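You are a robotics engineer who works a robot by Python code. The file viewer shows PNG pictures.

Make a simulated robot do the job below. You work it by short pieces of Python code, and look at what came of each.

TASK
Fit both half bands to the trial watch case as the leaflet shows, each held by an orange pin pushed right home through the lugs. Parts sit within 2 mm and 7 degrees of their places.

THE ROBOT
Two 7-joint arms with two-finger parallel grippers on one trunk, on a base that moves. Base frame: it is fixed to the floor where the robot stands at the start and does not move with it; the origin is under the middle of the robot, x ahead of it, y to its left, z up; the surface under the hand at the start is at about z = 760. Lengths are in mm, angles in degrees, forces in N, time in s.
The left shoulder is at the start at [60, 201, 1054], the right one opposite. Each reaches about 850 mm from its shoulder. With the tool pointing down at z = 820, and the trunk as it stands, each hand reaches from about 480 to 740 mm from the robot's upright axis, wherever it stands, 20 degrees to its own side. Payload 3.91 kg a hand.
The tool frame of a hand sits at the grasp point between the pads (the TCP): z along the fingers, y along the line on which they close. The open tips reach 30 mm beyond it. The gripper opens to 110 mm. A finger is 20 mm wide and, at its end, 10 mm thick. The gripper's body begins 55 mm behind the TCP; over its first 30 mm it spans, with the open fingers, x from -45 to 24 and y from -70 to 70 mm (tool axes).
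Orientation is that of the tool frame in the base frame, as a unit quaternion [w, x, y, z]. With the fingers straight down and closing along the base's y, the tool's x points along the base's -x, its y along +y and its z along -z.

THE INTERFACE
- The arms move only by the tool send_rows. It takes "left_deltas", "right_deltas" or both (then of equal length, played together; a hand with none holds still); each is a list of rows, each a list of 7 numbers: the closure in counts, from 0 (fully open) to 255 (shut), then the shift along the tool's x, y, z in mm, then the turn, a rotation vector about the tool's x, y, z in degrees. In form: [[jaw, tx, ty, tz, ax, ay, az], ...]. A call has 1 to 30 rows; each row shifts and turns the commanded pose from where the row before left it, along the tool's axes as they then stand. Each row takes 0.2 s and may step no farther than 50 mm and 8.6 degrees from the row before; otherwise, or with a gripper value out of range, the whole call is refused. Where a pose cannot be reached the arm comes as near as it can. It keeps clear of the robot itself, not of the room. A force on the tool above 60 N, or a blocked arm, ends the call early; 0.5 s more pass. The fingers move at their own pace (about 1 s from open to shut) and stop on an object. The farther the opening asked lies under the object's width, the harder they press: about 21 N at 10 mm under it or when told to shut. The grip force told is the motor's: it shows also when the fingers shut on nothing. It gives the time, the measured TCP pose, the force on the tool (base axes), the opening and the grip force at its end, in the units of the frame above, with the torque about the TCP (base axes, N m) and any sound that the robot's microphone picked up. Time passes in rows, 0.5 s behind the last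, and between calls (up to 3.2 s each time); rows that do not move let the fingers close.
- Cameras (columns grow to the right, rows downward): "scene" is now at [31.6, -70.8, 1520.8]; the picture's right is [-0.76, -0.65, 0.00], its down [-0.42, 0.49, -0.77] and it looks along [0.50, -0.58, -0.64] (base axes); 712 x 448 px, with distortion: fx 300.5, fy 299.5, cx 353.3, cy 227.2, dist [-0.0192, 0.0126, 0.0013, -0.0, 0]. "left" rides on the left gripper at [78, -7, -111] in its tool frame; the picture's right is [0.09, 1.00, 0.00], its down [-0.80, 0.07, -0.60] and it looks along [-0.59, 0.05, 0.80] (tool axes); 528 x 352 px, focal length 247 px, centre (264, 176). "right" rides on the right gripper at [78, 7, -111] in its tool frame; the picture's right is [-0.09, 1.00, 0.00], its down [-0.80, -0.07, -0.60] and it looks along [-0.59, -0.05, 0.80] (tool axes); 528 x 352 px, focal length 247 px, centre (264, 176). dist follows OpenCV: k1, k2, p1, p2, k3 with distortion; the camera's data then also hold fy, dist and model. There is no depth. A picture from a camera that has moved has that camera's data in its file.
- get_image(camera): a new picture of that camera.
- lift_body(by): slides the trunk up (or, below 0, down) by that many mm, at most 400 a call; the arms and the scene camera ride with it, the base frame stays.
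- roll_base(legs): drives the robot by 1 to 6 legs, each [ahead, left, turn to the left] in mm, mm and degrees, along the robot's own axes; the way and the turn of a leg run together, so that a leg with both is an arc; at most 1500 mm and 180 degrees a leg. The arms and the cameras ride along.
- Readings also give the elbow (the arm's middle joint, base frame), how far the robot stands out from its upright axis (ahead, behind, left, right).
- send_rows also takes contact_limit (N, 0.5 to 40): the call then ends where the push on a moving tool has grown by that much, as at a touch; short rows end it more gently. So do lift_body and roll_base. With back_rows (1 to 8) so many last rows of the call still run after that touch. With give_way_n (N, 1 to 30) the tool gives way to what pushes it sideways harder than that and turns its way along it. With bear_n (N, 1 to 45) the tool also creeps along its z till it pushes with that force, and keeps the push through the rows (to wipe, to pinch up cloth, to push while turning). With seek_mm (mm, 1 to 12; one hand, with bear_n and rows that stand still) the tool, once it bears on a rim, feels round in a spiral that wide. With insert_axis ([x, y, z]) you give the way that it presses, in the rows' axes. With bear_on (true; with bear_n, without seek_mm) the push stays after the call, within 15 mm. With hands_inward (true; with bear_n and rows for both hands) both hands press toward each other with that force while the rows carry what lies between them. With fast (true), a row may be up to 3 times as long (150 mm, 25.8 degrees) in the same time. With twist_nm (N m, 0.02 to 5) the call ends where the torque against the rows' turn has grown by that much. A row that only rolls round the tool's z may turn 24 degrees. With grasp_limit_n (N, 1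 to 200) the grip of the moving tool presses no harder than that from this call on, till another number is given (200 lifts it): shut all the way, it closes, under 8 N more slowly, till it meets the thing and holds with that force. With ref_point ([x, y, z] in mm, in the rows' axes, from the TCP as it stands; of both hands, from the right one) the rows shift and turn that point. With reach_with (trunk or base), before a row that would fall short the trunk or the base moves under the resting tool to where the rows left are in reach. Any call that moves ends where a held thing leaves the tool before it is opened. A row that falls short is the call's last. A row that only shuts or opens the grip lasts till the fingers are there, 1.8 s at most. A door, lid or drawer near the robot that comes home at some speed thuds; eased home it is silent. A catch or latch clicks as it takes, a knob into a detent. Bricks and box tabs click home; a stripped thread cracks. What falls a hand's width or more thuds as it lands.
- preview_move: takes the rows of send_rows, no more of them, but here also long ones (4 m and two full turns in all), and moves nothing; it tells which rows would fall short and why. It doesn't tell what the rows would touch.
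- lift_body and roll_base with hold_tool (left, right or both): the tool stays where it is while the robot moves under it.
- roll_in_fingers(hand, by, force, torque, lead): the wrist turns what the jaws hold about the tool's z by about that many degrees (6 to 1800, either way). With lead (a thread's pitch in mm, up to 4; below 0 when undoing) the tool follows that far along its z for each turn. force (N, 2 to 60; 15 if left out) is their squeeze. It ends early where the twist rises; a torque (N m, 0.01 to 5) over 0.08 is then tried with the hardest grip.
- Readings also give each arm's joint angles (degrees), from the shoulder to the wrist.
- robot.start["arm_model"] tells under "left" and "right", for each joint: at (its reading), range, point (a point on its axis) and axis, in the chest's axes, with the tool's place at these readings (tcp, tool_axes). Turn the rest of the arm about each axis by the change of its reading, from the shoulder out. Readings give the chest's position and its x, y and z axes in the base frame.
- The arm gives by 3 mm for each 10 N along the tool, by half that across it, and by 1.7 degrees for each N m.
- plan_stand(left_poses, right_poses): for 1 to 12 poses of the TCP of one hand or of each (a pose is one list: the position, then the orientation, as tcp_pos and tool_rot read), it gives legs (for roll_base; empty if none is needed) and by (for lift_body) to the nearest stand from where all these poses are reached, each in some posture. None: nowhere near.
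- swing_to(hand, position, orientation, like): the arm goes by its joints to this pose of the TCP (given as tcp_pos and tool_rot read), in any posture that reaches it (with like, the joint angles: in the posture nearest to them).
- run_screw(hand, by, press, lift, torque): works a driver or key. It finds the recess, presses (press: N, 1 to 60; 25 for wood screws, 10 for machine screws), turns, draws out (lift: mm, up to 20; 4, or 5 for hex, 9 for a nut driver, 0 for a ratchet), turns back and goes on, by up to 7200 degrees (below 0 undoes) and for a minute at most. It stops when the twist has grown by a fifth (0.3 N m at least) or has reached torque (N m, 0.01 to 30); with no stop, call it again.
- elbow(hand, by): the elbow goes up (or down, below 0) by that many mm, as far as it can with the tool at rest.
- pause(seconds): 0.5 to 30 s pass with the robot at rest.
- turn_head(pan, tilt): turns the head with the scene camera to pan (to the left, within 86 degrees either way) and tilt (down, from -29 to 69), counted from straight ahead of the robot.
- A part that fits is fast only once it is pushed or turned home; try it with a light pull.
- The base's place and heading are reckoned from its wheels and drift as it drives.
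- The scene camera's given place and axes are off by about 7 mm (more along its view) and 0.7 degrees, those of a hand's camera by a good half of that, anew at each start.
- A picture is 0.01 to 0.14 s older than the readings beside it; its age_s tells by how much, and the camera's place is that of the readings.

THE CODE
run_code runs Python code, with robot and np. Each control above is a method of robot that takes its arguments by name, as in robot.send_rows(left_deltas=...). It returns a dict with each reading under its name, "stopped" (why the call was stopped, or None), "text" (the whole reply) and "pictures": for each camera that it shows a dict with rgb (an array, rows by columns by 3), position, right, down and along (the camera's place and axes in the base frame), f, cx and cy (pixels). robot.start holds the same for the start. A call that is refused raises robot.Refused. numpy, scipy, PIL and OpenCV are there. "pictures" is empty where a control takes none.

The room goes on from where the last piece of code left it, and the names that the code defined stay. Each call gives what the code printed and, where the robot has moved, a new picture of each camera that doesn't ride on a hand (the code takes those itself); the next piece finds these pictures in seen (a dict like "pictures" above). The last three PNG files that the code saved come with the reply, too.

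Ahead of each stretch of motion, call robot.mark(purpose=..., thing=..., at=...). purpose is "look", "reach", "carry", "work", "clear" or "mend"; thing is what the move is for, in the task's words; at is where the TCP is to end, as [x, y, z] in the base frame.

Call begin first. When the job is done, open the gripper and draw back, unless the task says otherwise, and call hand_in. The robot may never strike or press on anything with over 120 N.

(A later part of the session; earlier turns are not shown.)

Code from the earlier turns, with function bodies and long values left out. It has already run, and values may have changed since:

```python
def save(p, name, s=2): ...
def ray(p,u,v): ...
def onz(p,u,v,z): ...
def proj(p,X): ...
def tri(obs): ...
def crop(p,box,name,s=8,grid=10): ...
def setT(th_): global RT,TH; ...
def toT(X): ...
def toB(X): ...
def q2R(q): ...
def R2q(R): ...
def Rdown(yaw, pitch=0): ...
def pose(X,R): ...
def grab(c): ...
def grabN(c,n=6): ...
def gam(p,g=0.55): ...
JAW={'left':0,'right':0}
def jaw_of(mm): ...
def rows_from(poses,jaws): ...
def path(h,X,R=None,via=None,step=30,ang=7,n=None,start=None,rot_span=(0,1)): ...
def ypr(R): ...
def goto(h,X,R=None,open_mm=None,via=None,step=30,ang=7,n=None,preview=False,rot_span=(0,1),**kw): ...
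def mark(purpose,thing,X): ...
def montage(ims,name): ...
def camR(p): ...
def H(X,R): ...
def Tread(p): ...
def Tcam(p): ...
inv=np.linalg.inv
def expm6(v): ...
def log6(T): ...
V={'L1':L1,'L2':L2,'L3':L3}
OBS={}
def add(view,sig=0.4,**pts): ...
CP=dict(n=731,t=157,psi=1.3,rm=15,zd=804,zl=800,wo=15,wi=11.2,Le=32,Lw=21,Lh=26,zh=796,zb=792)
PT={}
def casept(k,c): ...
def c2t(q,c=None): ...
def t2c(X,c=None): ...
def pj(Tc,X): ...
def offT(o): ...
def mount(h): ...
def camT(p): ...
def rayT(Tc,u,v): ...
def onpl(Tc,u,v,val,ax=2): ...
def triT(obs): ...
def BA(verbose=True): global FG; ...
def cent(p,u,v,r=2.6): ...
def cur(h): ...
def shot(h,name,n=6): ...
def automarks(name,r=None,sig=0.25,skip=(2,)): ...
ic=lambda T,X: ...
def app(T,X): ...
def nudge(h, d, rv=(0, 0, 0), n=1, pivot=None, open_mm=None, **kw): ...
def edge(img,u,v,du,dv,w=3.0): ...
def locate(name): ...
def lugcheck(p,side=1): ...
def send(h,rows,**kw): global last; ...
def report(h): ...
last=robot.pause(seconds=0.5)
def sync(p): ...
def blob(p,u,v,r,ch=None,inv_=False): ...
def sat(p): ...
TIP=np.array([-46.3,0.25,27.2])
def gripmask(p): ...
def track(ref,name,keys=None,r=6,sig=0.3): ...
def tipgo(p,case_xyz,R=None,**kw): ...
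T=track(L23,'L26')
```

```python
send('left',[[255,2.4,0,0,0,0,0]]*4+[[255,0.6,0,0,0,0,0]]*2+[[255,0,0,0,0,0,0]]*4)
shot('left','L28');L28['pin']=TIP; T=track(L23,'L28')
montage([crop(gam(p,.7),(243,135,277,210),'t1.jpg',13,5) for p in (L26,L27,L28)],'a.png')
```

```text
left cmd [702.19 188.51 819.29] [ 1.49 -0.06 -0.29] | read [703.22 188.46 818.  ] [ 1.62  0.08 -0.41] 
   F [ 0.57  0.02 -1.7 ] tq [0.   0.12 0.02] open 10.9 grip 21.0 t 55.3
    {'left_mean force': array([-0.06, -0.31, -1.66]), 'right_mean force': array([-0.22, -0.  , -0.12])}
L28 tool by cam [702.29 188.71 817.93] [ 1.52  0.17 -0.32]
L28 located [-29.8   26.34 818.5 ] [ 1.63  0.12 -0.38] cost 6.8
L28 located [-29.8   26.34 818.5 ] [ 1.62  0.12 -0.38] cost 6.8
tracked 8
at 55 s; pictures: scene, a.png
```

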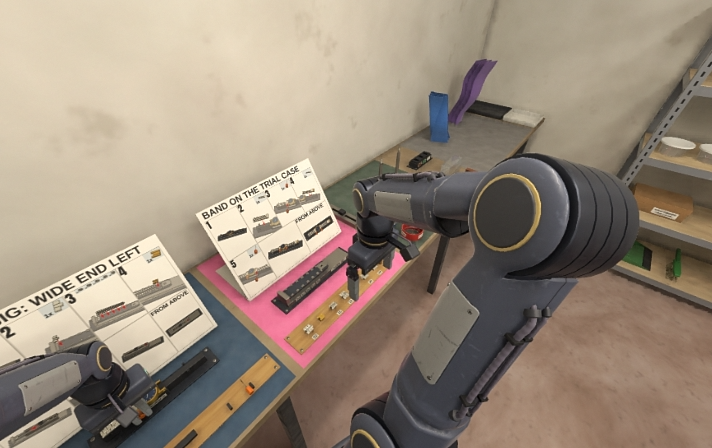

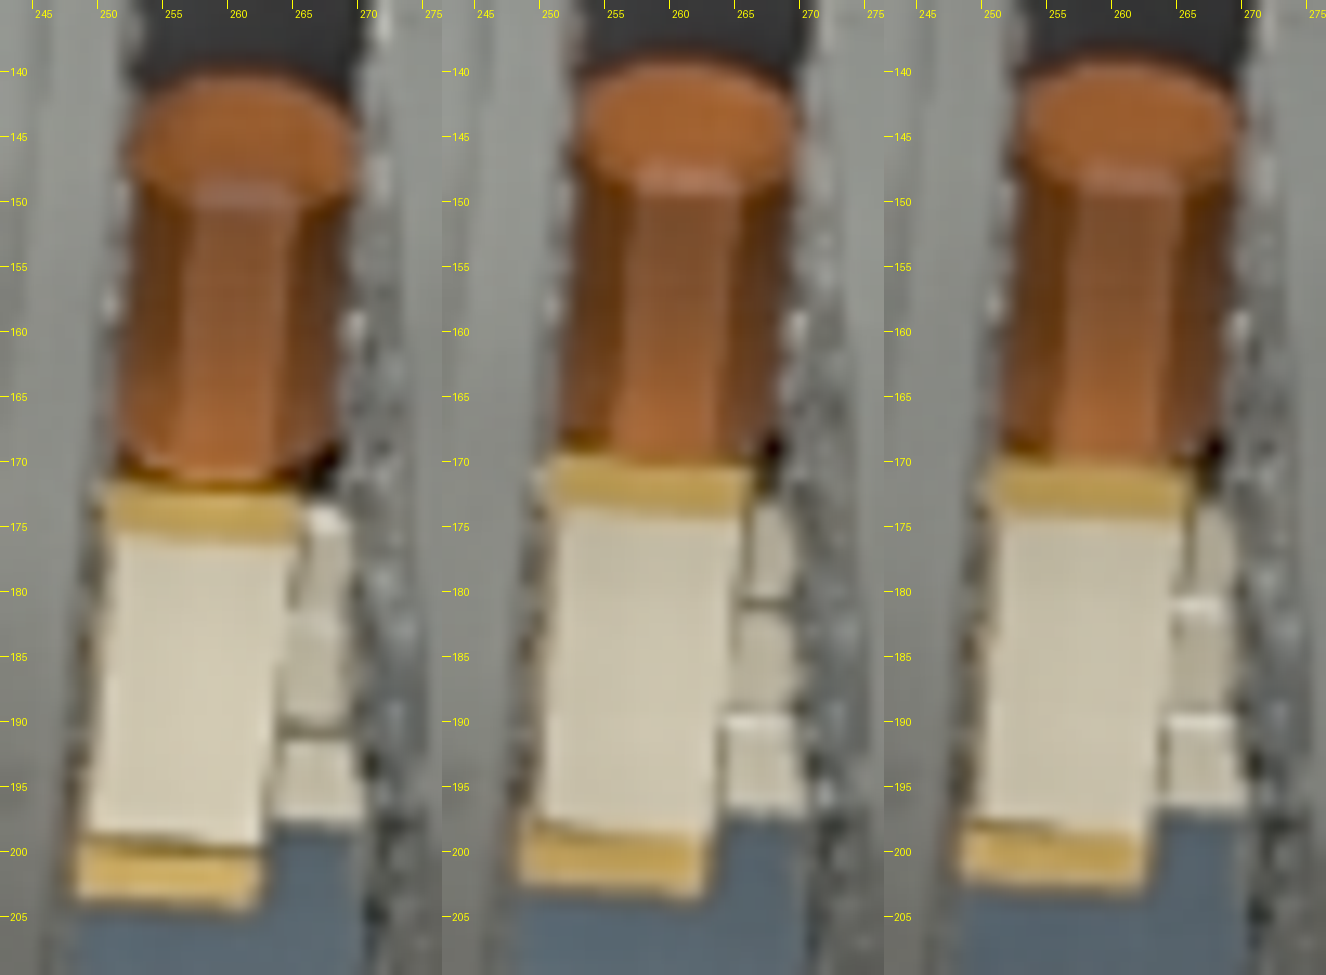

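```python
X0,_=cur('left')
mark('clear','orange pin',X0+[-12,0,28])
j=jaw_of(16)
send('left',[[255,-0.5,0,0.5,0,0,0],[j,0,0,0,0,0,0],[j,3,0,-3,0,0,0],[j,4,0,-10,0,0,0],[j,5,0,-15,0,0,0]])
shot('left','L29'); crop(gam(L29,.7),(165,120,365,215),'a.png',8)
bF=onpl(camT(L20),515.4,28.5,777.1);bB=onpl(camT(L20),489.4,71.8,777.1)
tF=onpl(camT(L20),381,14,774.8);tB=onpl(camT(L20),368.7,58.3,774.8); cl=onpl(camT(L20),319.5,31.5,776)
print(bF,bB,tF,tB,cl)
```

```text
left cmd [690.66 188.34 846.77] [ 1.49 -0.06 -0.29] | read [690.42 188.39 846.4 ] [ 1.62  0.12 -0.3 ] 
   F [ 0.52 -0.76  0.3 ] tq [-0.01  0.04 -0.01] open 16.1 grip 0.1 t 57.1
L29 tool by cam [690.37 189.33 846.32] [ 1.5   0.1  -0.29]
[582.6  317.49 777.1 ] [604.8  318.05 777.1 ] [584.36 244.11 774.8 ] [606.03 245.49 774.8 ] [595.8 213.4 776. ]
at 57 s; pictures: scene, a.png
```

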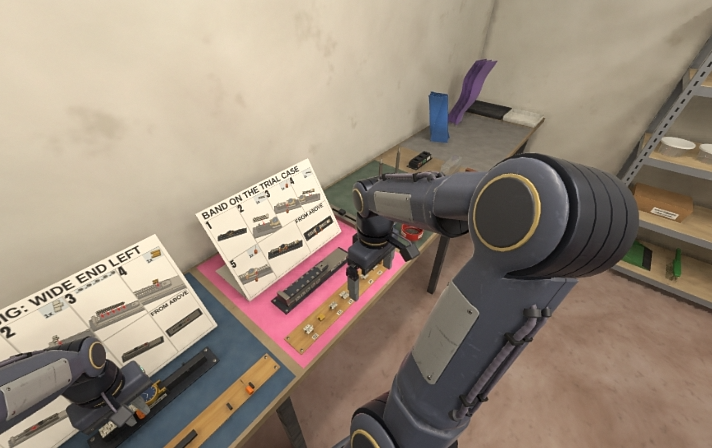

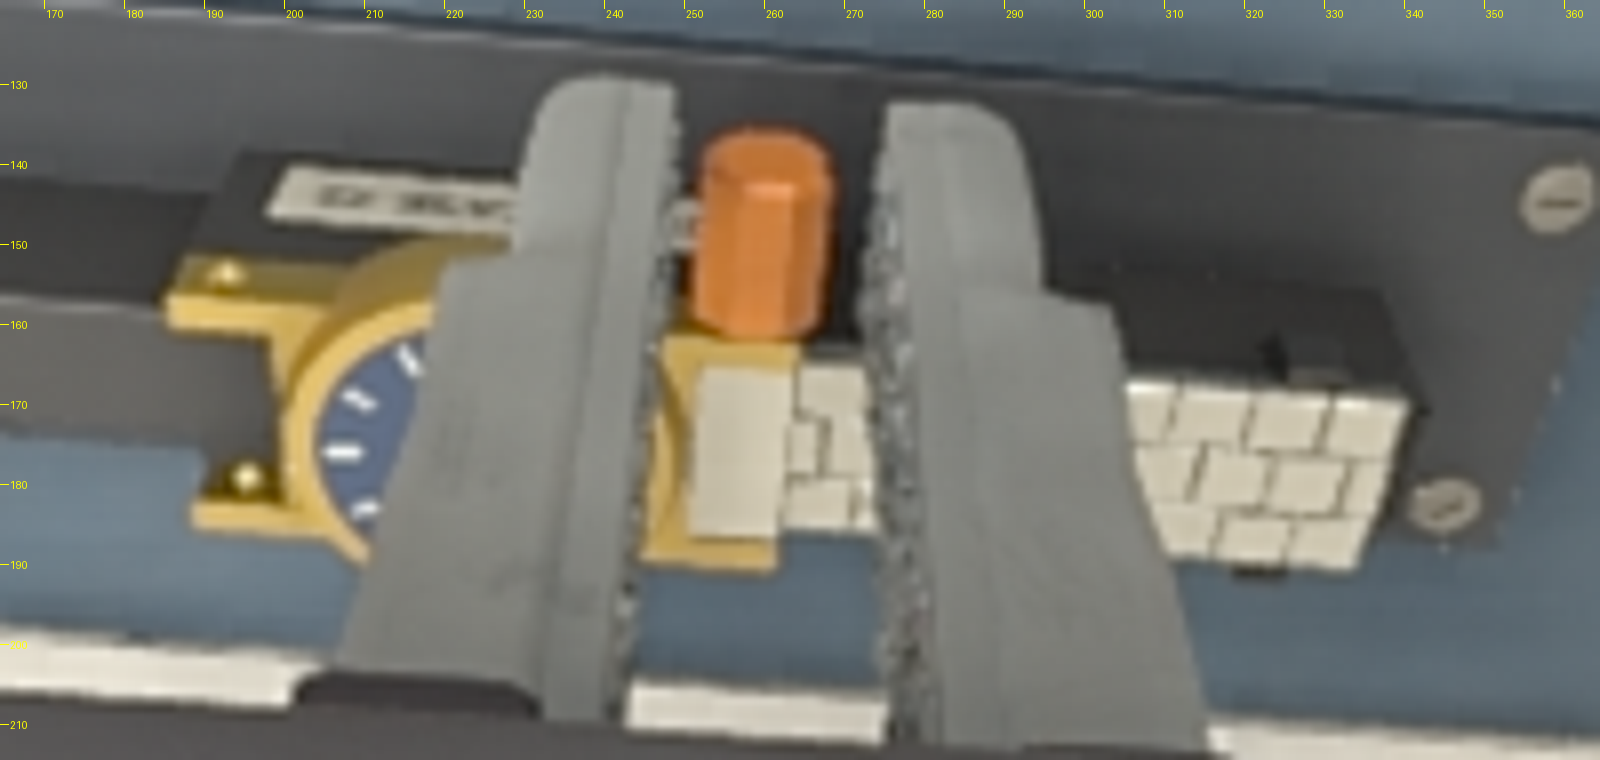

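```python
for k in ['L21','L22','L23','L24','L26','L28']: V.pop(k,None)
OLD={k:OBS.pop(k) for k in list(OBS) if k[0] not in V}
gB=np.array([594.6,277.8,798.8])
mark('reach','half band with clasp',gB)
goto('left',gB+[0,0,26],Rdown(-88.75),open_mm=36,via=[[650,225,865],[597,275,855]],ang=8,rot_span=(0,0.92))
shot('left','L30'); save(L30,'a.png',2); crop(L30,(215,45,315,215),'b.png',8)
```

```text
left cmd [594.6 277.8 824.8] [-88.75   0.     0.  ] | read [595.18 278.48 825.3 ] [-88.69   0.04  -0.11] 
   F [ 0.78 -0.19 -0.5 ] tq [-0.04  0.01  0.02] open 36.0 grip 0.1 t 60.4
L30 tool by cam [593.49 278.41 823.64] [-88.69  -0.05  -0.2 ]
at 60 s; pictures: scene, a.png, b.png
```

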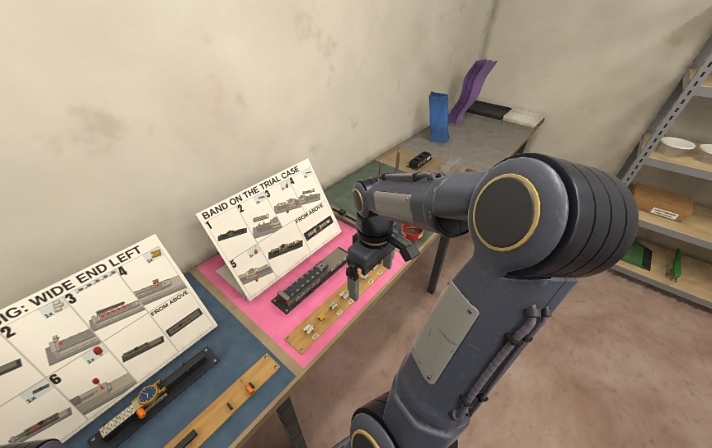

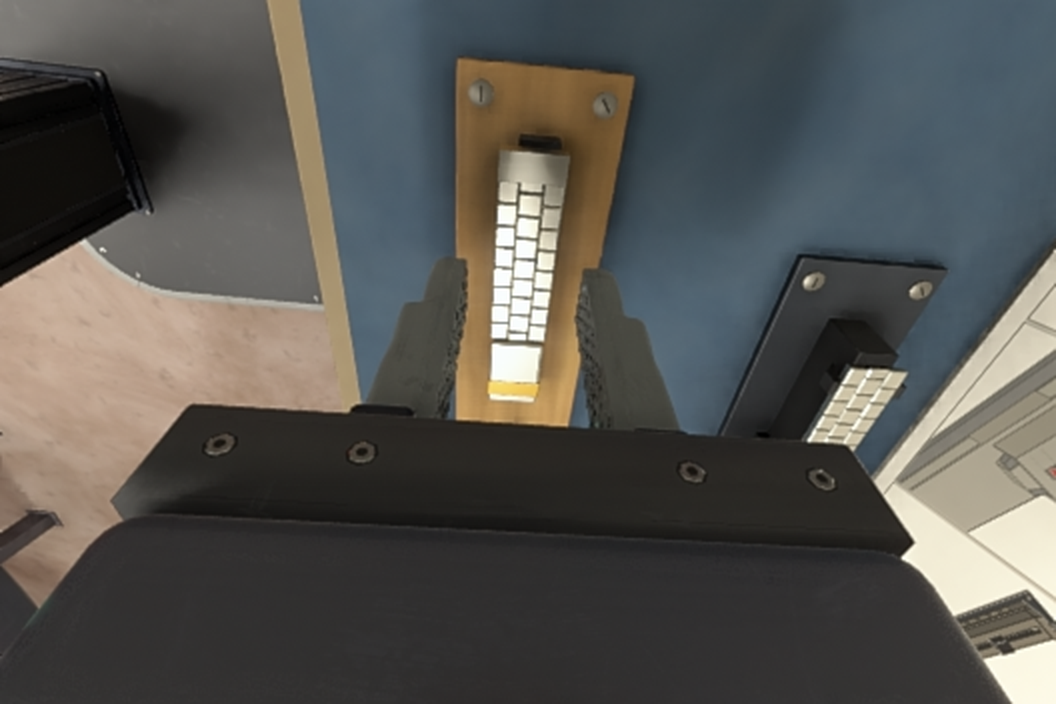

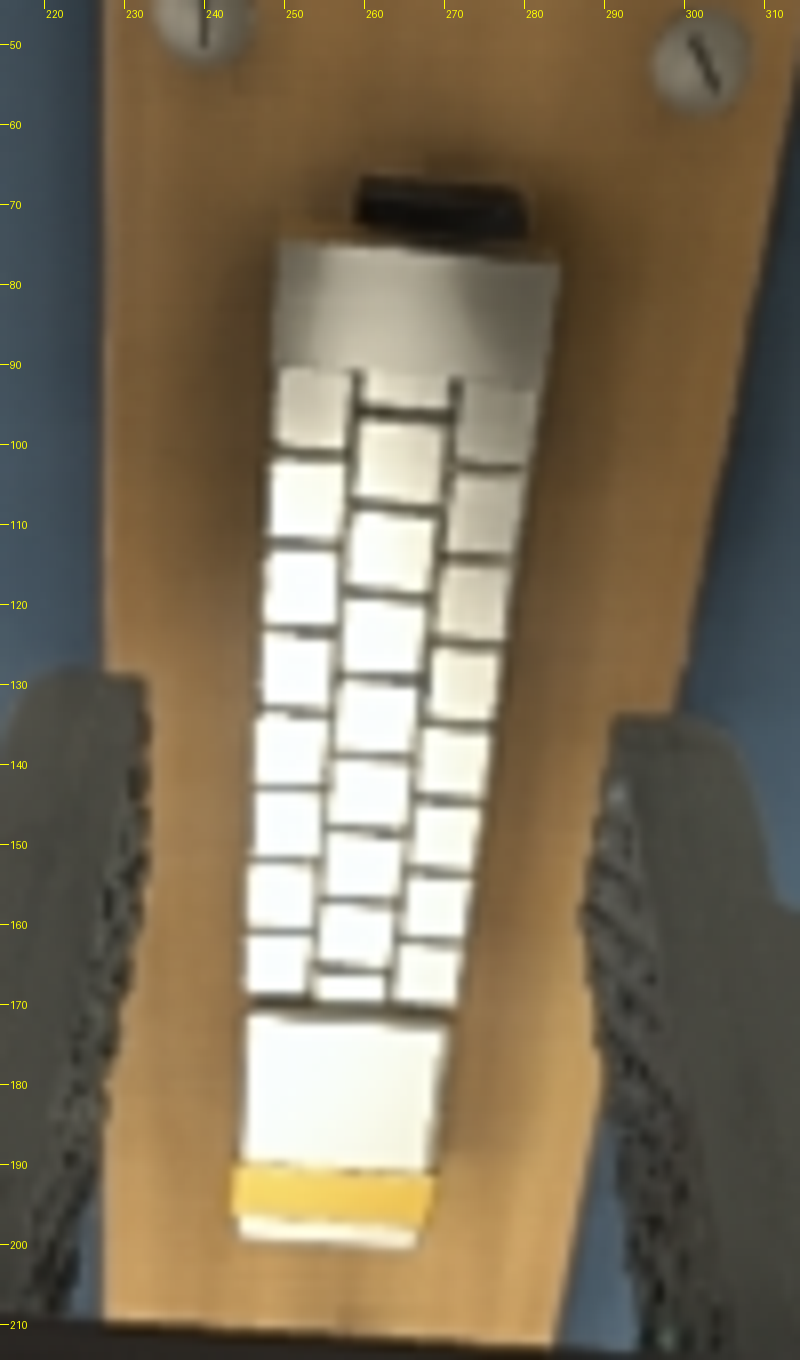

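```python
V['L30']=L30;L30['loose']=3.5
add('L30',B_endF=(249.1,74.3),B_endB=(284.7,77.1),B_tF=(245.1,169),B_tB=(271.7,170.5),sBL=(302,52.3),fFL=blob(L30,406.5,140.5,8),fBL=blob(L30,460,144.7,8),bcBL=(317,37.7),sFL=blob(L30,240,46.5,9,sat(L30)))
add('L20',0.7,B_tF=(381,14),B_tB=(368.7,58.3)); add('L1',sFL=(457.8,46.2))
BA(1)
for k in ['B_endF','B_endB','B_tF','B_tB','sBL','bcBL','A_endF','A_endB','A_tailF','A_tailB']: print(k,PT[k],ic(L30['T'],PT[k]))
print(L30['T'][:3,3],ypr(L30['T'][:3,:3]),L5['T'][:3,3])
```

```text
cost 153.99302920430338 n 650
HE {'left': array([ 2.06, -0.75, -3.4 , -0.15, -0.15,  0.17]), 'right': array([ 0., -0., -0.,  0.,  0., -0.])} [0.3  0.37 0.48 0.09 0.08 0.08 3.   3.   3.   0.35 0.35 0.35]
OFF {'left': array([-1.93,  0.82, -0.39,  0.12,  0.16, -0.11]), 'right': array([-0.,  0., -0.,  0.,  0.,  0.])} FG [ 9.74 29.96]
{'n': (732.94, 0.26), 't': (162.98, 0.19), 'psi': (1.34, 0.11), 'rm': (13.93, 0.04), 'zd': (800.28, 0.6), 'zl': (796.14, 0.61), 'wo': (14.78, 0.08), 'wi': (10.96, 0.07), 'Le': (31.23, 0.09), 'Lw': (21.23, 0.09), 'Lh': (26.42, 0.11), 'zh': (791.86, 0.62), 'zb': (788.53, 0.63)}
L1 [-1.27 -0.86  0.22  0.15 -0.12 -0.11]
L2 [-0.17 -0.27  0.59  0.06 -0.01 -0.2 ]
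L3 [ 0.17  0.68 -0.22  0.14 -0.23 -0.13]
L4 [ 0.34 -0.07  0.22  0.2  -0.17  0.09]
L7 [ 0.59 -0.27 -0.16 -0.02  0.13  0.1 ]
L5 [ 0.12  0.19 -0.63  0.07 -0.44 -0.15]
L6 [-0.56 -0.46  0.09  0.22  0.14 -0.32]
L8 [ 0.21 -0.73 -0.69 -0.16  0.1  -0.08]
L14 [-0.65  0.67 -0.73 -0.09 -0.15  0.18]
L15 [-0.32  0.89 -0.58  0.2   0.15  0.19]
L16 [-0.3   1.4   0.17  0.15 -0.33  0.26]
L17 [-0.38  1.11  0.73  0.17 -0.34  0.36]
L18 [ 0.29 -0.36  0.15 -0.18 -0.06 -0.18]
L20 [ 0.94  0.82  0.84  0.31 -0.07 -0.12]
L30 [ 0.53 -0.35  0.31  0.13  0.   -0.04]
  resid L3 m7 [ 0.62 -0.34]
  resid L2 m1 [-0.86 -0.09]
  resid L7 m6 [-0.07 -0.75]
  resid L8 m6 [-0.09 -0.61]
  resid L15 m6 [-0.18  0.63]
B_endF [582.58 317.37 776.72] [ 39.26 -10.62  47.74]
B_endB [604.83 318.16 776.79] [39.55 11.64 47.61]
B_tF [584.47 243.89 774.96] [-34.24 -10.38  49.51]
B_tB [605.96 245.09 775.42] [-33.53  11.13  48.99]
sBL [614.84 331.05 763.62] [52.21 21.98 60.76]
bcBL [622.53 340.12 763.27] [61.11 29.87 61.1 ]
A_endF [586.66 194.74 777.25] [-83.43  -9.29  47.21]
A_endB [608.98 195.33 776.88] [-83.35  13.03  47.53]
A_tailF [588.46 121.7  774.61] [-156.5    -9.13   49.86]
A_tailB [610.17 122.4  775.04] [-156.28   12.59   49.38]
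[594.19 278.37 824.44] [-88.71  -0.    -0.14] [598.86 158.94 798.98]
at 60 s; pictures: none, as the robot has not moved
```

```python
sync(L30)
gB=np.array([594.5,278.4,798.6])
goto('left',gB,Rdown(-88.8),open_mm=30,n=4,contact_limit=4)
shot('left','L31')
send('left',[[255,0,0,0,0,0,0]],grasp_limit_n=16)
shot('left','L32'); crop(L32,(215,55,315,215),'a.png',8); T=track(L30,'L32',keys=['sBL','bcBL','sFL','fFL','fBL'],r=9)
for k in ['B_endF','B_endB','B_tF','B_tB']: print(k,ic(T,PT[k]))
```

```text
left cmd [594.5 278.4 798.6] [-88.8   0.    0. ] | read [595.48 277.92 797.  ] [-88.69   0.04  -0.11] 
   F [1.12 0.32 0.  ] tq [-0.01  0.02 -0.03] open 29.7 grip 0.2 t 62.4
L31 tool by cam [595.02 277.78 799.26] [-88.77  -0.07  -0.28]
left cmd [594.5 278.4 798.6] [-88.8   0.    0. ] | read [595.44 276.86 799.4 ] [-88.58  -0.36  -0.02] 
   F [1.55 0.33 1.  ] tq [-0.03 -0.    0.03] open 21.4 grip 12.2 t 63.1
    {'left_mean force': array([ 0.34, -0.13,  0.27]), 'right_mean force': array([-0.22,  0.33, -0.13])}
L32 tool by cam [594.01 278.38 798.49] [-88.73  -0.36  -0.05]
L32 located [-135.15  118.07  798.5 ] [-88.73  -0.34  -0.07] cost 4.6
L32 located [-135.15  118.08  798.5 ] [-88.73  -0.34  -0.07] cost 4.6
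tracked 5
B_endF [ 39.9  -11.58  21.56]
B_endB [40.21 10.68 21.45]
B_tF [-33.58 -11.31  23.76]
B_tB [-32.86  10.2   23.26]
at 63 s; pictures: scene, a.png
```

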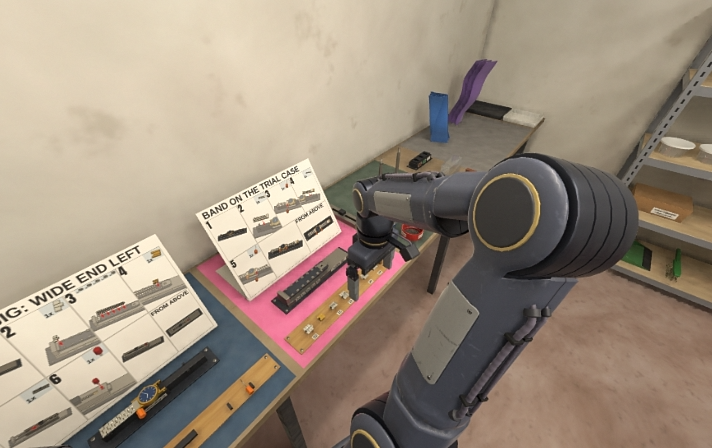

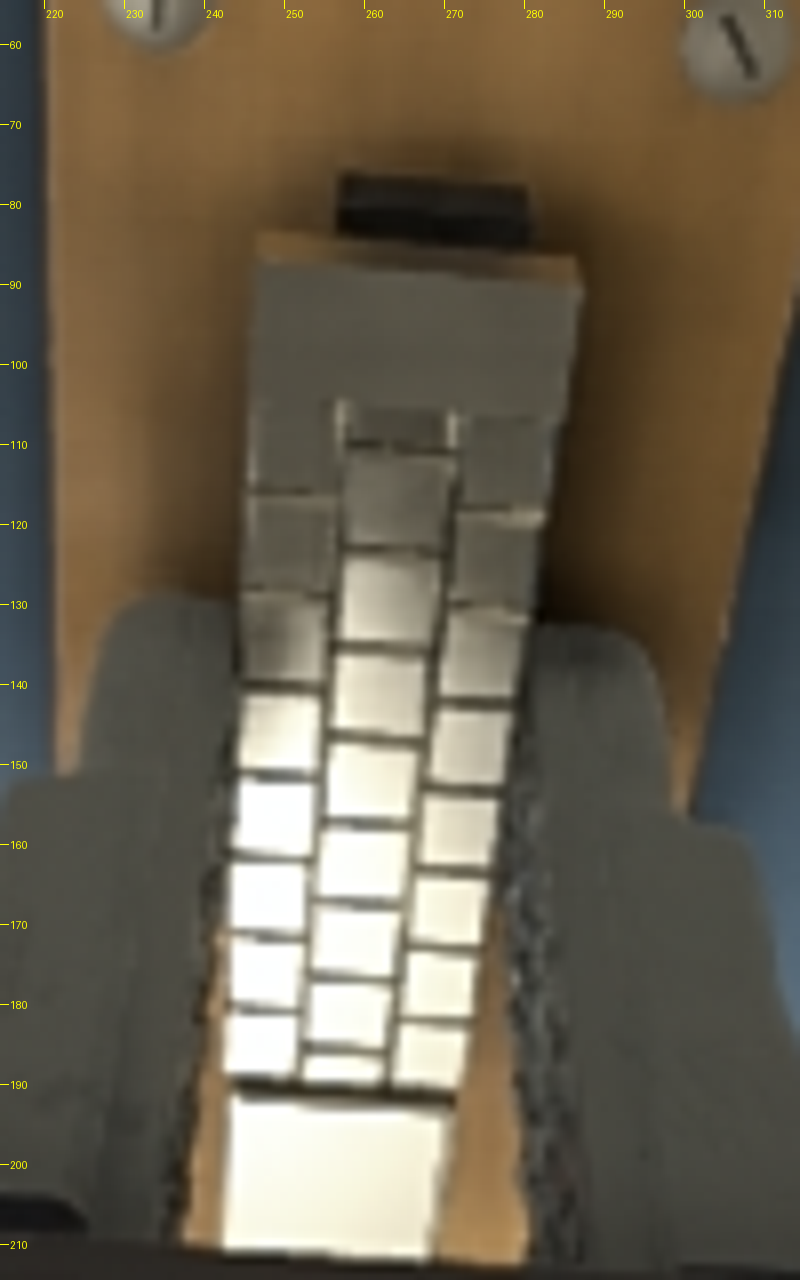

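```python
sync(L32); X0,_=cur('left')
mark('carry','half band with clasp',c2t([0,-61.6,816.8]))
tg=c2t([0,-62.7,829])
goto('left',tg,Rdown(CP['psi']-90),via=[X0+[0,0,70],[660,130,862],tg+[0,-4,30]],step=26)
shot('left','L33'); automarks('L33'); T=locate('L33')
crop(L33,(222,55,312,135),'a.png',14,5); save(L33,'b.png',2)
```

```text
left cmd [734.41 100.3  829.  ] [-88.66   0.     0.  ] | read [734.13  99.14 828.1 ] [-88.69   0.38   0.28] 
   F [ 0.37 -0.62 -0.7 ] tq [0.04 0.01 0.01] open 21.1 grip 13.9 t 66.9
L33 tool by cam [733.75  99.72 828.13] [-88.69   0.31   0.37]
L33 shift (np.float32(69.99241), np.float64(1.5), np.float64(0.0)) 4.883366513899764
L33 located [ -0.9  -62.98 828.51] [-88.65   0.33   0.28] cost 4.7
at 67 s; pictures: scene, a.png, b.png
```

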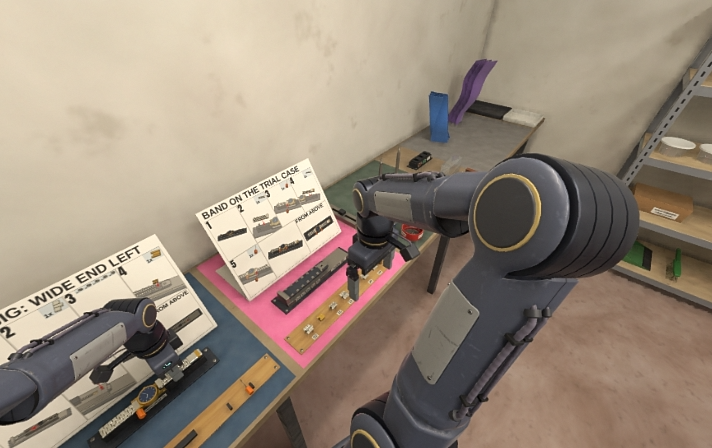

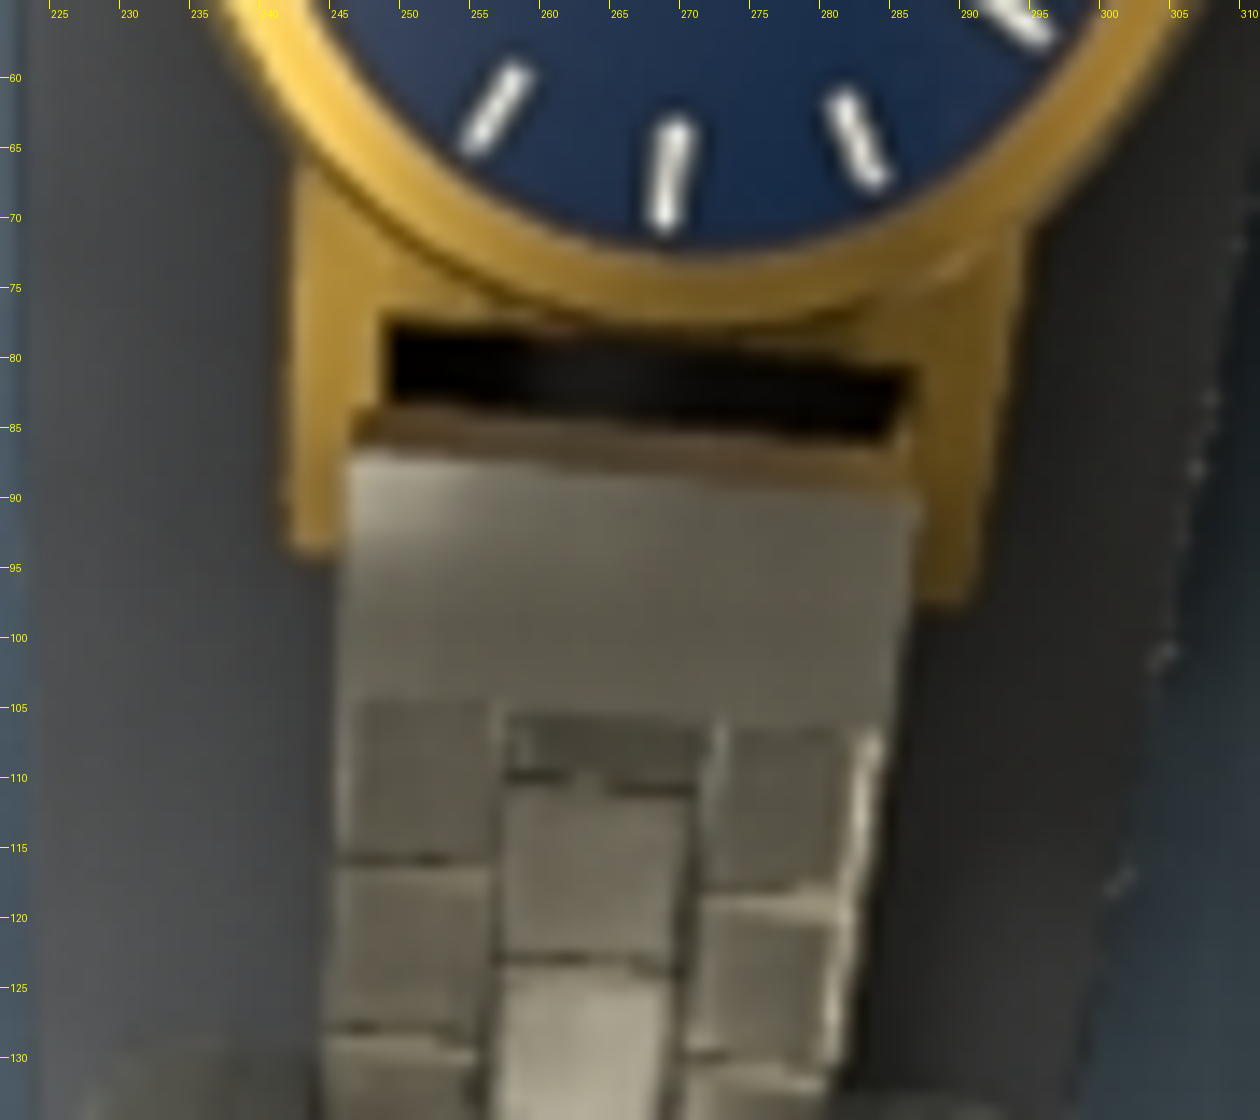

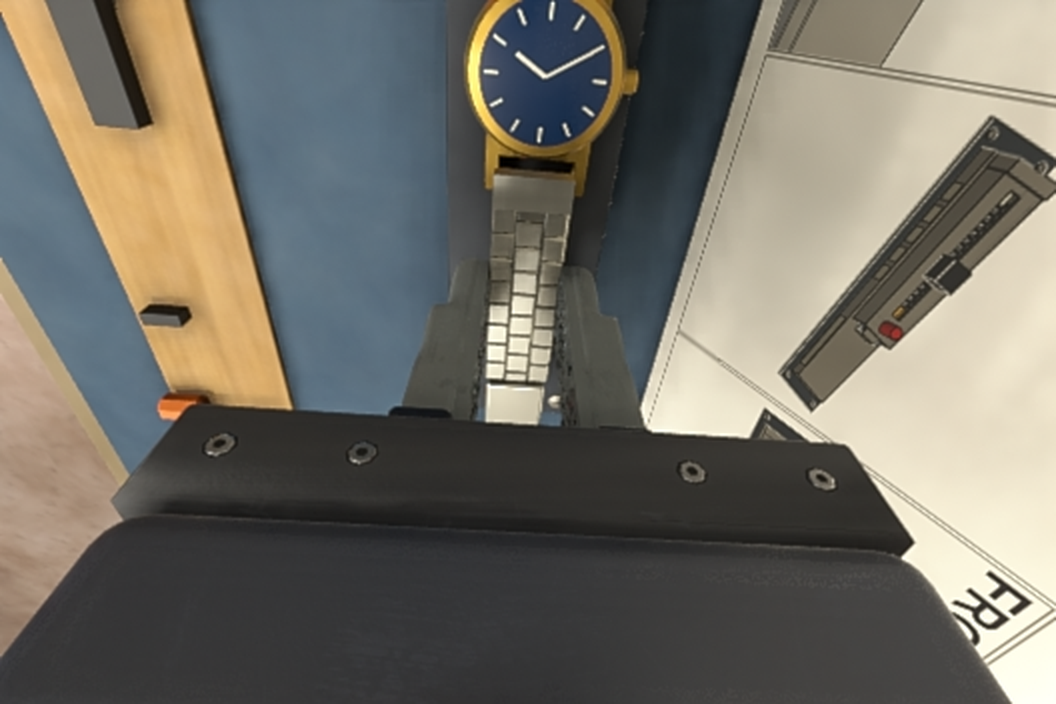

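```python
M=mount('left')
zB=21.8
bandB=np.array([onpl(M,246.2,86.7,zB),onpl(M,287.7,90.0,zB),onpl(M,242.3,189.2,zB+2.4),onpl(M,272.2,190.6,zB+2.4)]);print(bandB)
def edges(p,img,z,xs):
    e=np.array([[onpl(M,*edge(img,*pj(M,[x,s*11,z]),1,0),z)[1] for x in xs] for s in(-1,1)]); return e.mean(1),e.mean()
print('L32',edges(L32,L32['flt'][...,2],zB,np.arange(31,39,.5)))
print('L33',edges(L33,L33['flt'][...,2],zB,np.arange(36.5,39.5,.25)))
print('L32 tail',edges(L32,L32['flt'][...,2],zB+2.4,np.arange(-32,-16,.5)))
print('A: L5',edges(L5,L5['flt'][...,2],22.0,np.arange(27,34.5,.5)),edges(L5,L5['flt'][...,2],24.4,np.arange(-32,-16,.5)))
print('A seated',t2c(app(L14['T'],[31,edges(L5,L5['flt'][...,2],22.0,np.arange(27,34.5,.5))[1],22.0]))); lugcheck(L14)
print(t2c(app(L33['T'],bandB))); lugcheck(L33,-1)
```

```text
[[ 39.49 -11.02  21.8 ]
 [ 39.65  11.47  21.8 ]
 [-34.35 -10.77  24.2 ]
 [-33.82  10.92  24.2 ]]
L32 (array([-11.01,  11.32]), np.float64(0.15441544308830135))
L33 (array([-10.96,  11.29]), np.float64(0.1668064041093912))
L32 tail (array([-10.77,  10.73]), np.float64(-0.018096851143906273))
A: L5 (array([-11.08,  11.15]), np.float64(0.038754760497597594)) (array([-10.69,  10.59]), np.float64(-0.05092996282622714))
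A seated [ -0.11  26.29 795.41]
{'oB': 14.69, 'oF': -14.65, 'eB': 31.21, 'eF': 30.99} mid 0.021
[[-11.81 -23.36 806.88]
 [ 10.67 -23.2  806.99]
 [-11.54 -97.19 804.06]
 [ 10.14 -96.66 804.17]]
{'oB': 14.66, 'oF': -14.64, 'eB': -30.99, 'eF': -30.89} mid 0.013
at 67 s; pictures: none, as the robot has not moved
```

```python
EL=np.array([35,0.16,27.6]); TL=np.array([-24,0.0,27.6])
def settle(h,rows,k=2): return rows+[[rows[-1][0],0,0,0,0,0,0]]*k
def ptgo(p,pt,case_xyz,R=None,n=3,still=2,**kw):
    sync(p); R=p['T'][:3,:3] if R is None else R
    ps=path('left',c2t(case_xyz)-R@pt,R,n=n)
    return send('left',settle('left',rows_from(ps,[JAW['left']]*n),still),**kw)
ptgo(L33,EL,[0.03,-26.8,797.3],Rdown(CP['psi']-90+0.1),contact_limit=3)
shot('left','L34'); automarks('L34'); T=locate('L34'); print(t2c(app(T,[EL,TL])),t2c(app(T,bandB[:2]))); lugcheck(L34,-1)
crop(L34,(228,60,303,125),'a.png',14,5)
```

```text
left cmd [734.32 101.2  824.9 ] [-88.56   0.     0.  ] | read [734.66 100.43 825.4 ] [-88.69   0.15  -0.06] 
   F [ 0.82 -1.18 -1.4 ] tq [0.06 0.   0.03] open 21.1 grip 14.5 t 68.1
    {'left_mean force': array([ 0.14,  0.09, -0.96]), 'right_mean force': array([ 0.19, -0.04,  0.15])}
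L34 tool by cam [733.58 100.99 825.32] [-88.68   0.12  -0.1 ]
L34 shift (np.float32(71.55169), np.float64(1.0), np.float64(-0.5)) 4.972657669742837
L34 located [ -0.58 -62.01 825.04] [-88.65   0.11  -0.08] cost 4.3
[[ -0.47 -26.96 797.51]
 [ -0.62 -85.96 797.4 ]] [[-11.64 -22.48 803.34]
 [ 10.85 -22.32 803.31]]
{'oB': 14.67, 'oF': -14.74, 'eB': -31.1, 'eF': -31.06} mid -0.039
at 68 s; pictures: scene, a.png
```

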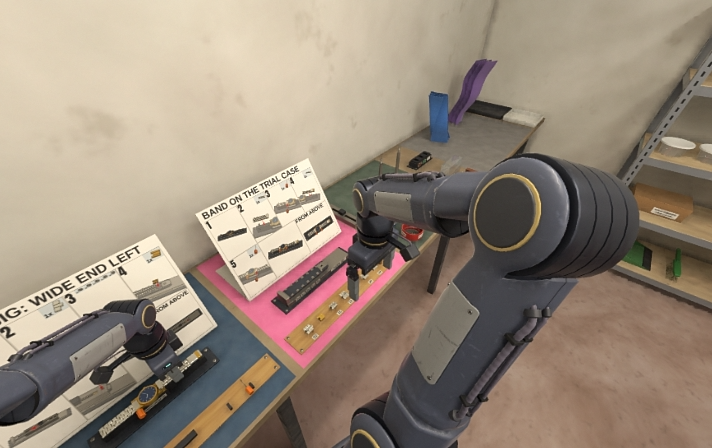

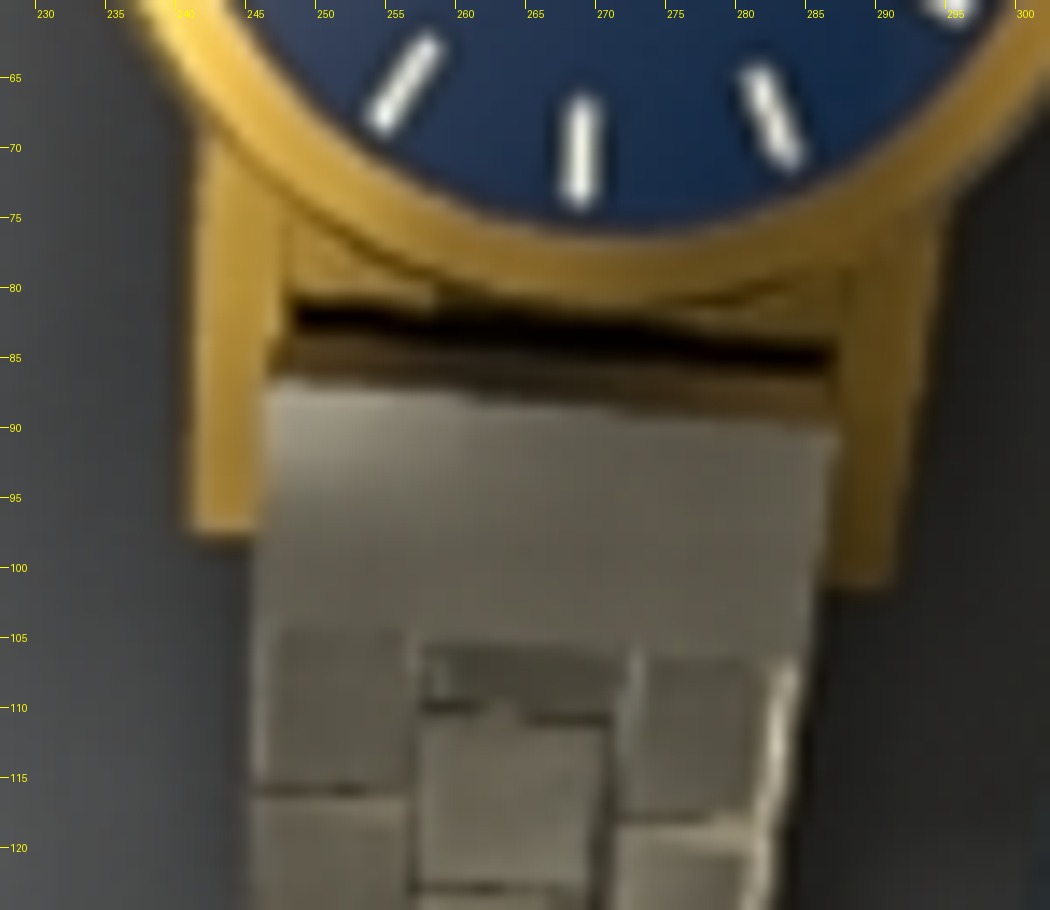

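```python
ptgo(L34,EL,[0.0,-26.7,796.7],n=1,still=3)
shot('left','L35'); automarks('L35'); T=locate('L35'); print(t2c(app(T,[EL,TL])),t2c(app(T,bandB[:2]))); lugcheck(L35,-1)
crop(L35,(228,60,303,125),'a.png',14,5)
```

```text
left cmd [734.27 101.24 824.23] [-88.65   0.11  -0.08] | read [736.47 101.19 823.5 ] [-88.69   0.15  -0.06] 
   F [ 0.48  0.51 -1.1 ] tq [0.02 0.01 0.04] open 21.1 grip 14.8 t 69.0
    {'left_mean force': array([ 0.34, -0.26, -0.62]), 'right_mean force': array([-0.09,  0.09,  0.2 ])}
L35 tool by cam [735.37 100.5  823.15] [-88.7    0.09  -0.16]
L35 shift (np.float32(68.05067), np.float64(-1.0), np.float64(0.5)) 4.987652910925745
L35 located [  0.44 -61.49 823.54] [-88.66   0.13  -0.11] cost 6.2
[[  0.54 -26.42 796.02]
 [  0.38 -85.42 795.89]] [[-10.62 -21.94 801.86]
 [ 11.86 -21.79 801.81]]
{'oB': 14.63, 'oF': -14.65, 'eB': -31.04, 'eF': -30.9} mid -0.01
at 69 s; pictures: scene, a.png
```

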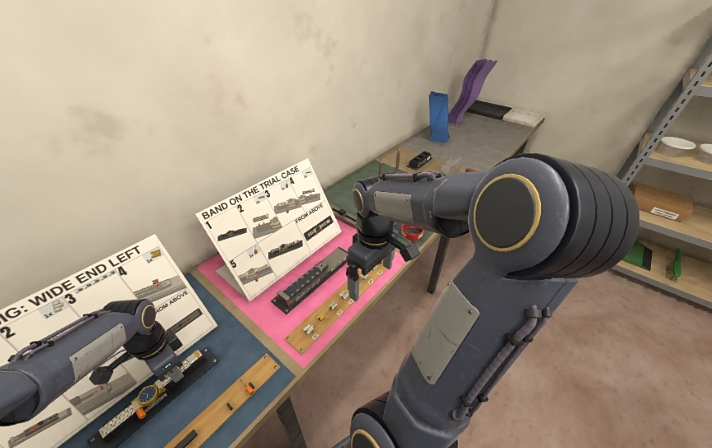

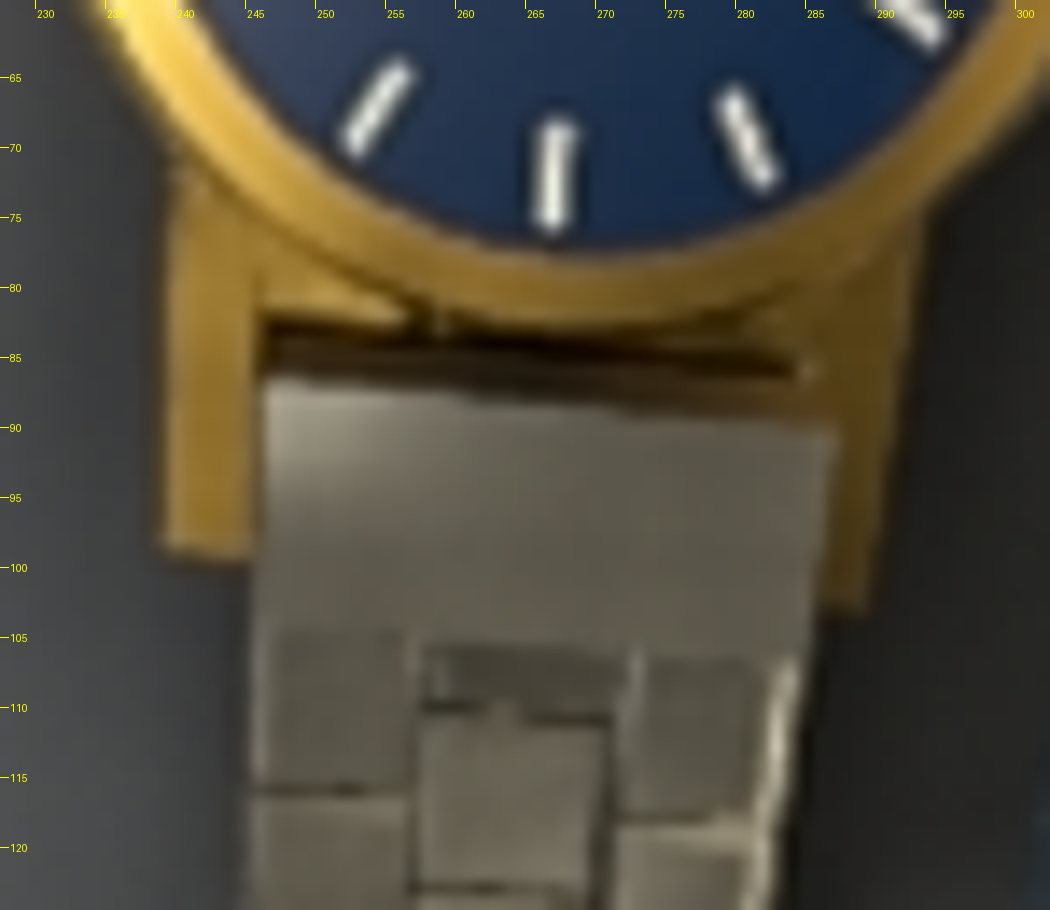

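```python
def refrows(rows,pt):
    Pm=H(pt,np.eye(3)); return [[r[0]]+[float(v) for v in log6(Pm@expm6(np.array(r[1:],float))@inv(Pm))] for r in rows]
sync(L35)
rows=[[255,0,0,0.1,-1.0,0,0],[255,0,-0.35,0,0,0,0],[255,0,-0.35,0,0,0,0],[255,0,-0.1,0.1,0,0,0],[255,0,0,0.6,0,0,0],[255,0,0,0.8,0,0,0],[255,0,0.1,0.9,0.4,0,0],[255,0,0.1,1.1,0.45,0,0],[255,0,0,1.1,0,0,0],[255,0,0,1.1,0,0,0]]
send('left',settle('left',refrows(rows,[35,11,27.6])),contact_limit=3.5)
shot('left','L36'); automarks('L36'); T=locate('L36'); print(t2c(app(T,[EL,TL])),t2c(app(T,bandB[:2]))); lugcheck(L36,-1)
crop(L36,(228,60,303,125),'a.png',14,5)
```

```text
left cmd [734.19 101.52 817.7 ] [-88.66   0.13   0.04] | read [735.75 101.74 816.9 ] [-88.69   0.15  -0.06] 
   F [-0.38  0.77  0.4 ] tq [0.01 0.02 0.02] open 21.1 grip 14.0 t 71.6
    {'left_mean force': array([ 0.39,  0.26, -1.08]), 'right_mean force': array([-0.2 , -0.25, -0.81])}
L36 tool by cam [734.85  99.5  816.84] [-88.72   0.17  -0.21]
L36 shift (np.float32(68.22262), np.float64(-0.5), np.float64(-2.5)) 5.186703198862495
L36 located [  0.04 -62.34 817.68] [-88.68   0.18  -0.12] cost 8.7
[[  0.16 -27.25 790.19]
 [ -0.03 -86.25 790.01]] [[-11.01 -22.77 796.03]
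 [ 11.48 -22.62 795.99]]
{'oB': 14.69, 'oF': -14.66, 'eB': -31.16, 'eF': -31.09} mid 0.015
at 72 s; pictures: scene, a.png
```

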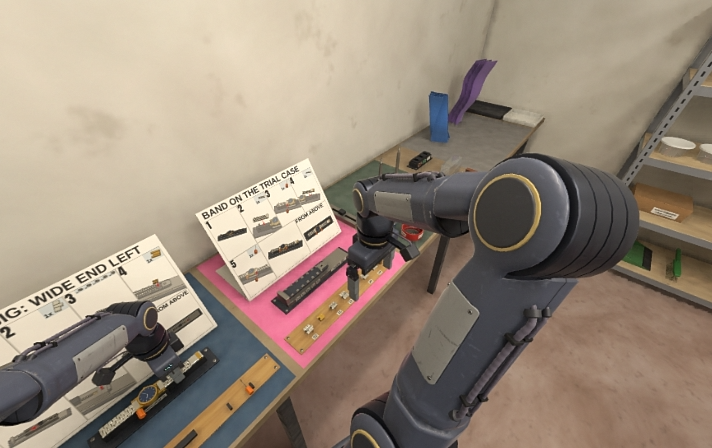

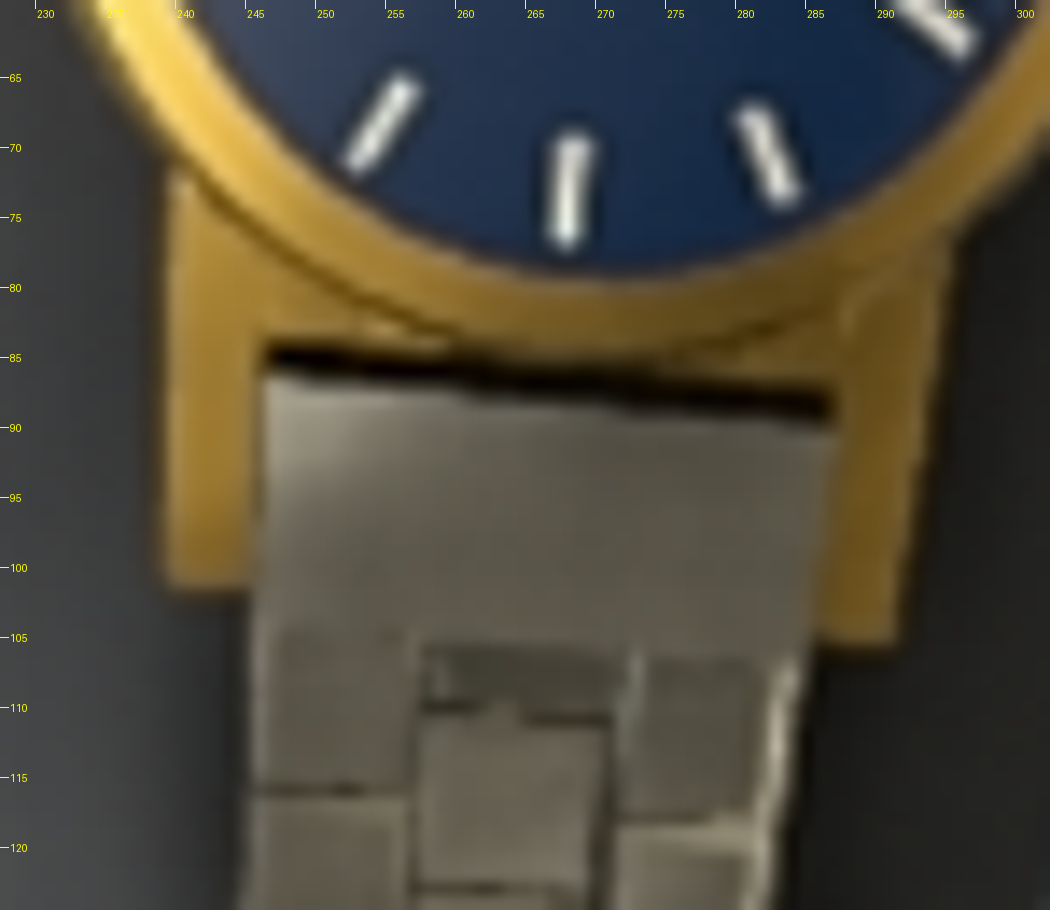

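```python
print('A ref',t2c(app(L14['T'],[onpl(M,245.7,93.6,22.2),onpl(M,285.9,96.6,22.2)])))
send('left',settle('left',[[255,0.6,0,0.2,0,0,0],[255,0.55,0,0.3,0,0,0],[255,0.05,0,0.4,0,0,0],[255,0,0,0.4,0,0,0]],3),contact_limit=3)
shot('left','L37'); automarks('L37'); T=locate('L37'); print(t2c(app(T,[EL,TL])),t2c(app(T,bandB[:2]))); lugcheck(L37,-1)
crop(gam(L37,.7),(228,60,303,125),'a.png',14,5)
```

```text
A ref [[ 11.04  21.6  795.18]
 [-11.15  21.48 795.23]]
left cmd [734.16 102.72 816.41] [-88.66   0.13   0.04] | read [734.06 101.4  816.6 ] [-88.69   0.     0.  ] 
   F [ 1.4  -3.77  0.6 ] tq [-0.03 -0.04  0.02] open 21.1 grip 14.2 t 73.2
    {'left_mean force': array([ 0.59, -1.68,  0.15]), 'right_mean force': array([0.01, 0.18, 0.  ])}
L37 tool by cam [734.98 102.8  816.92] [-88.85   0.05  -0.07]
L37 shift (np.float32(70.7172), np.float64(0.5), np.float64(-1.5)) 5.18096209046241
L37 located [ -0.41 -60.9  817.18] [-88.71   0.05  -0.03] cost 6.1
[[ -0.24 -25.87 789.61]
 [ -0.45 -84.87 789.56]] [[-11.41 -21.38 795.42]
 [ 11.08 -21.24 795.41]]
{'oB': 14.64, 'oF': -14.64, 'eB': -30.96, 'eF': -31.07} mid -0.001
at 73 s; pictures: scene, a.png
```

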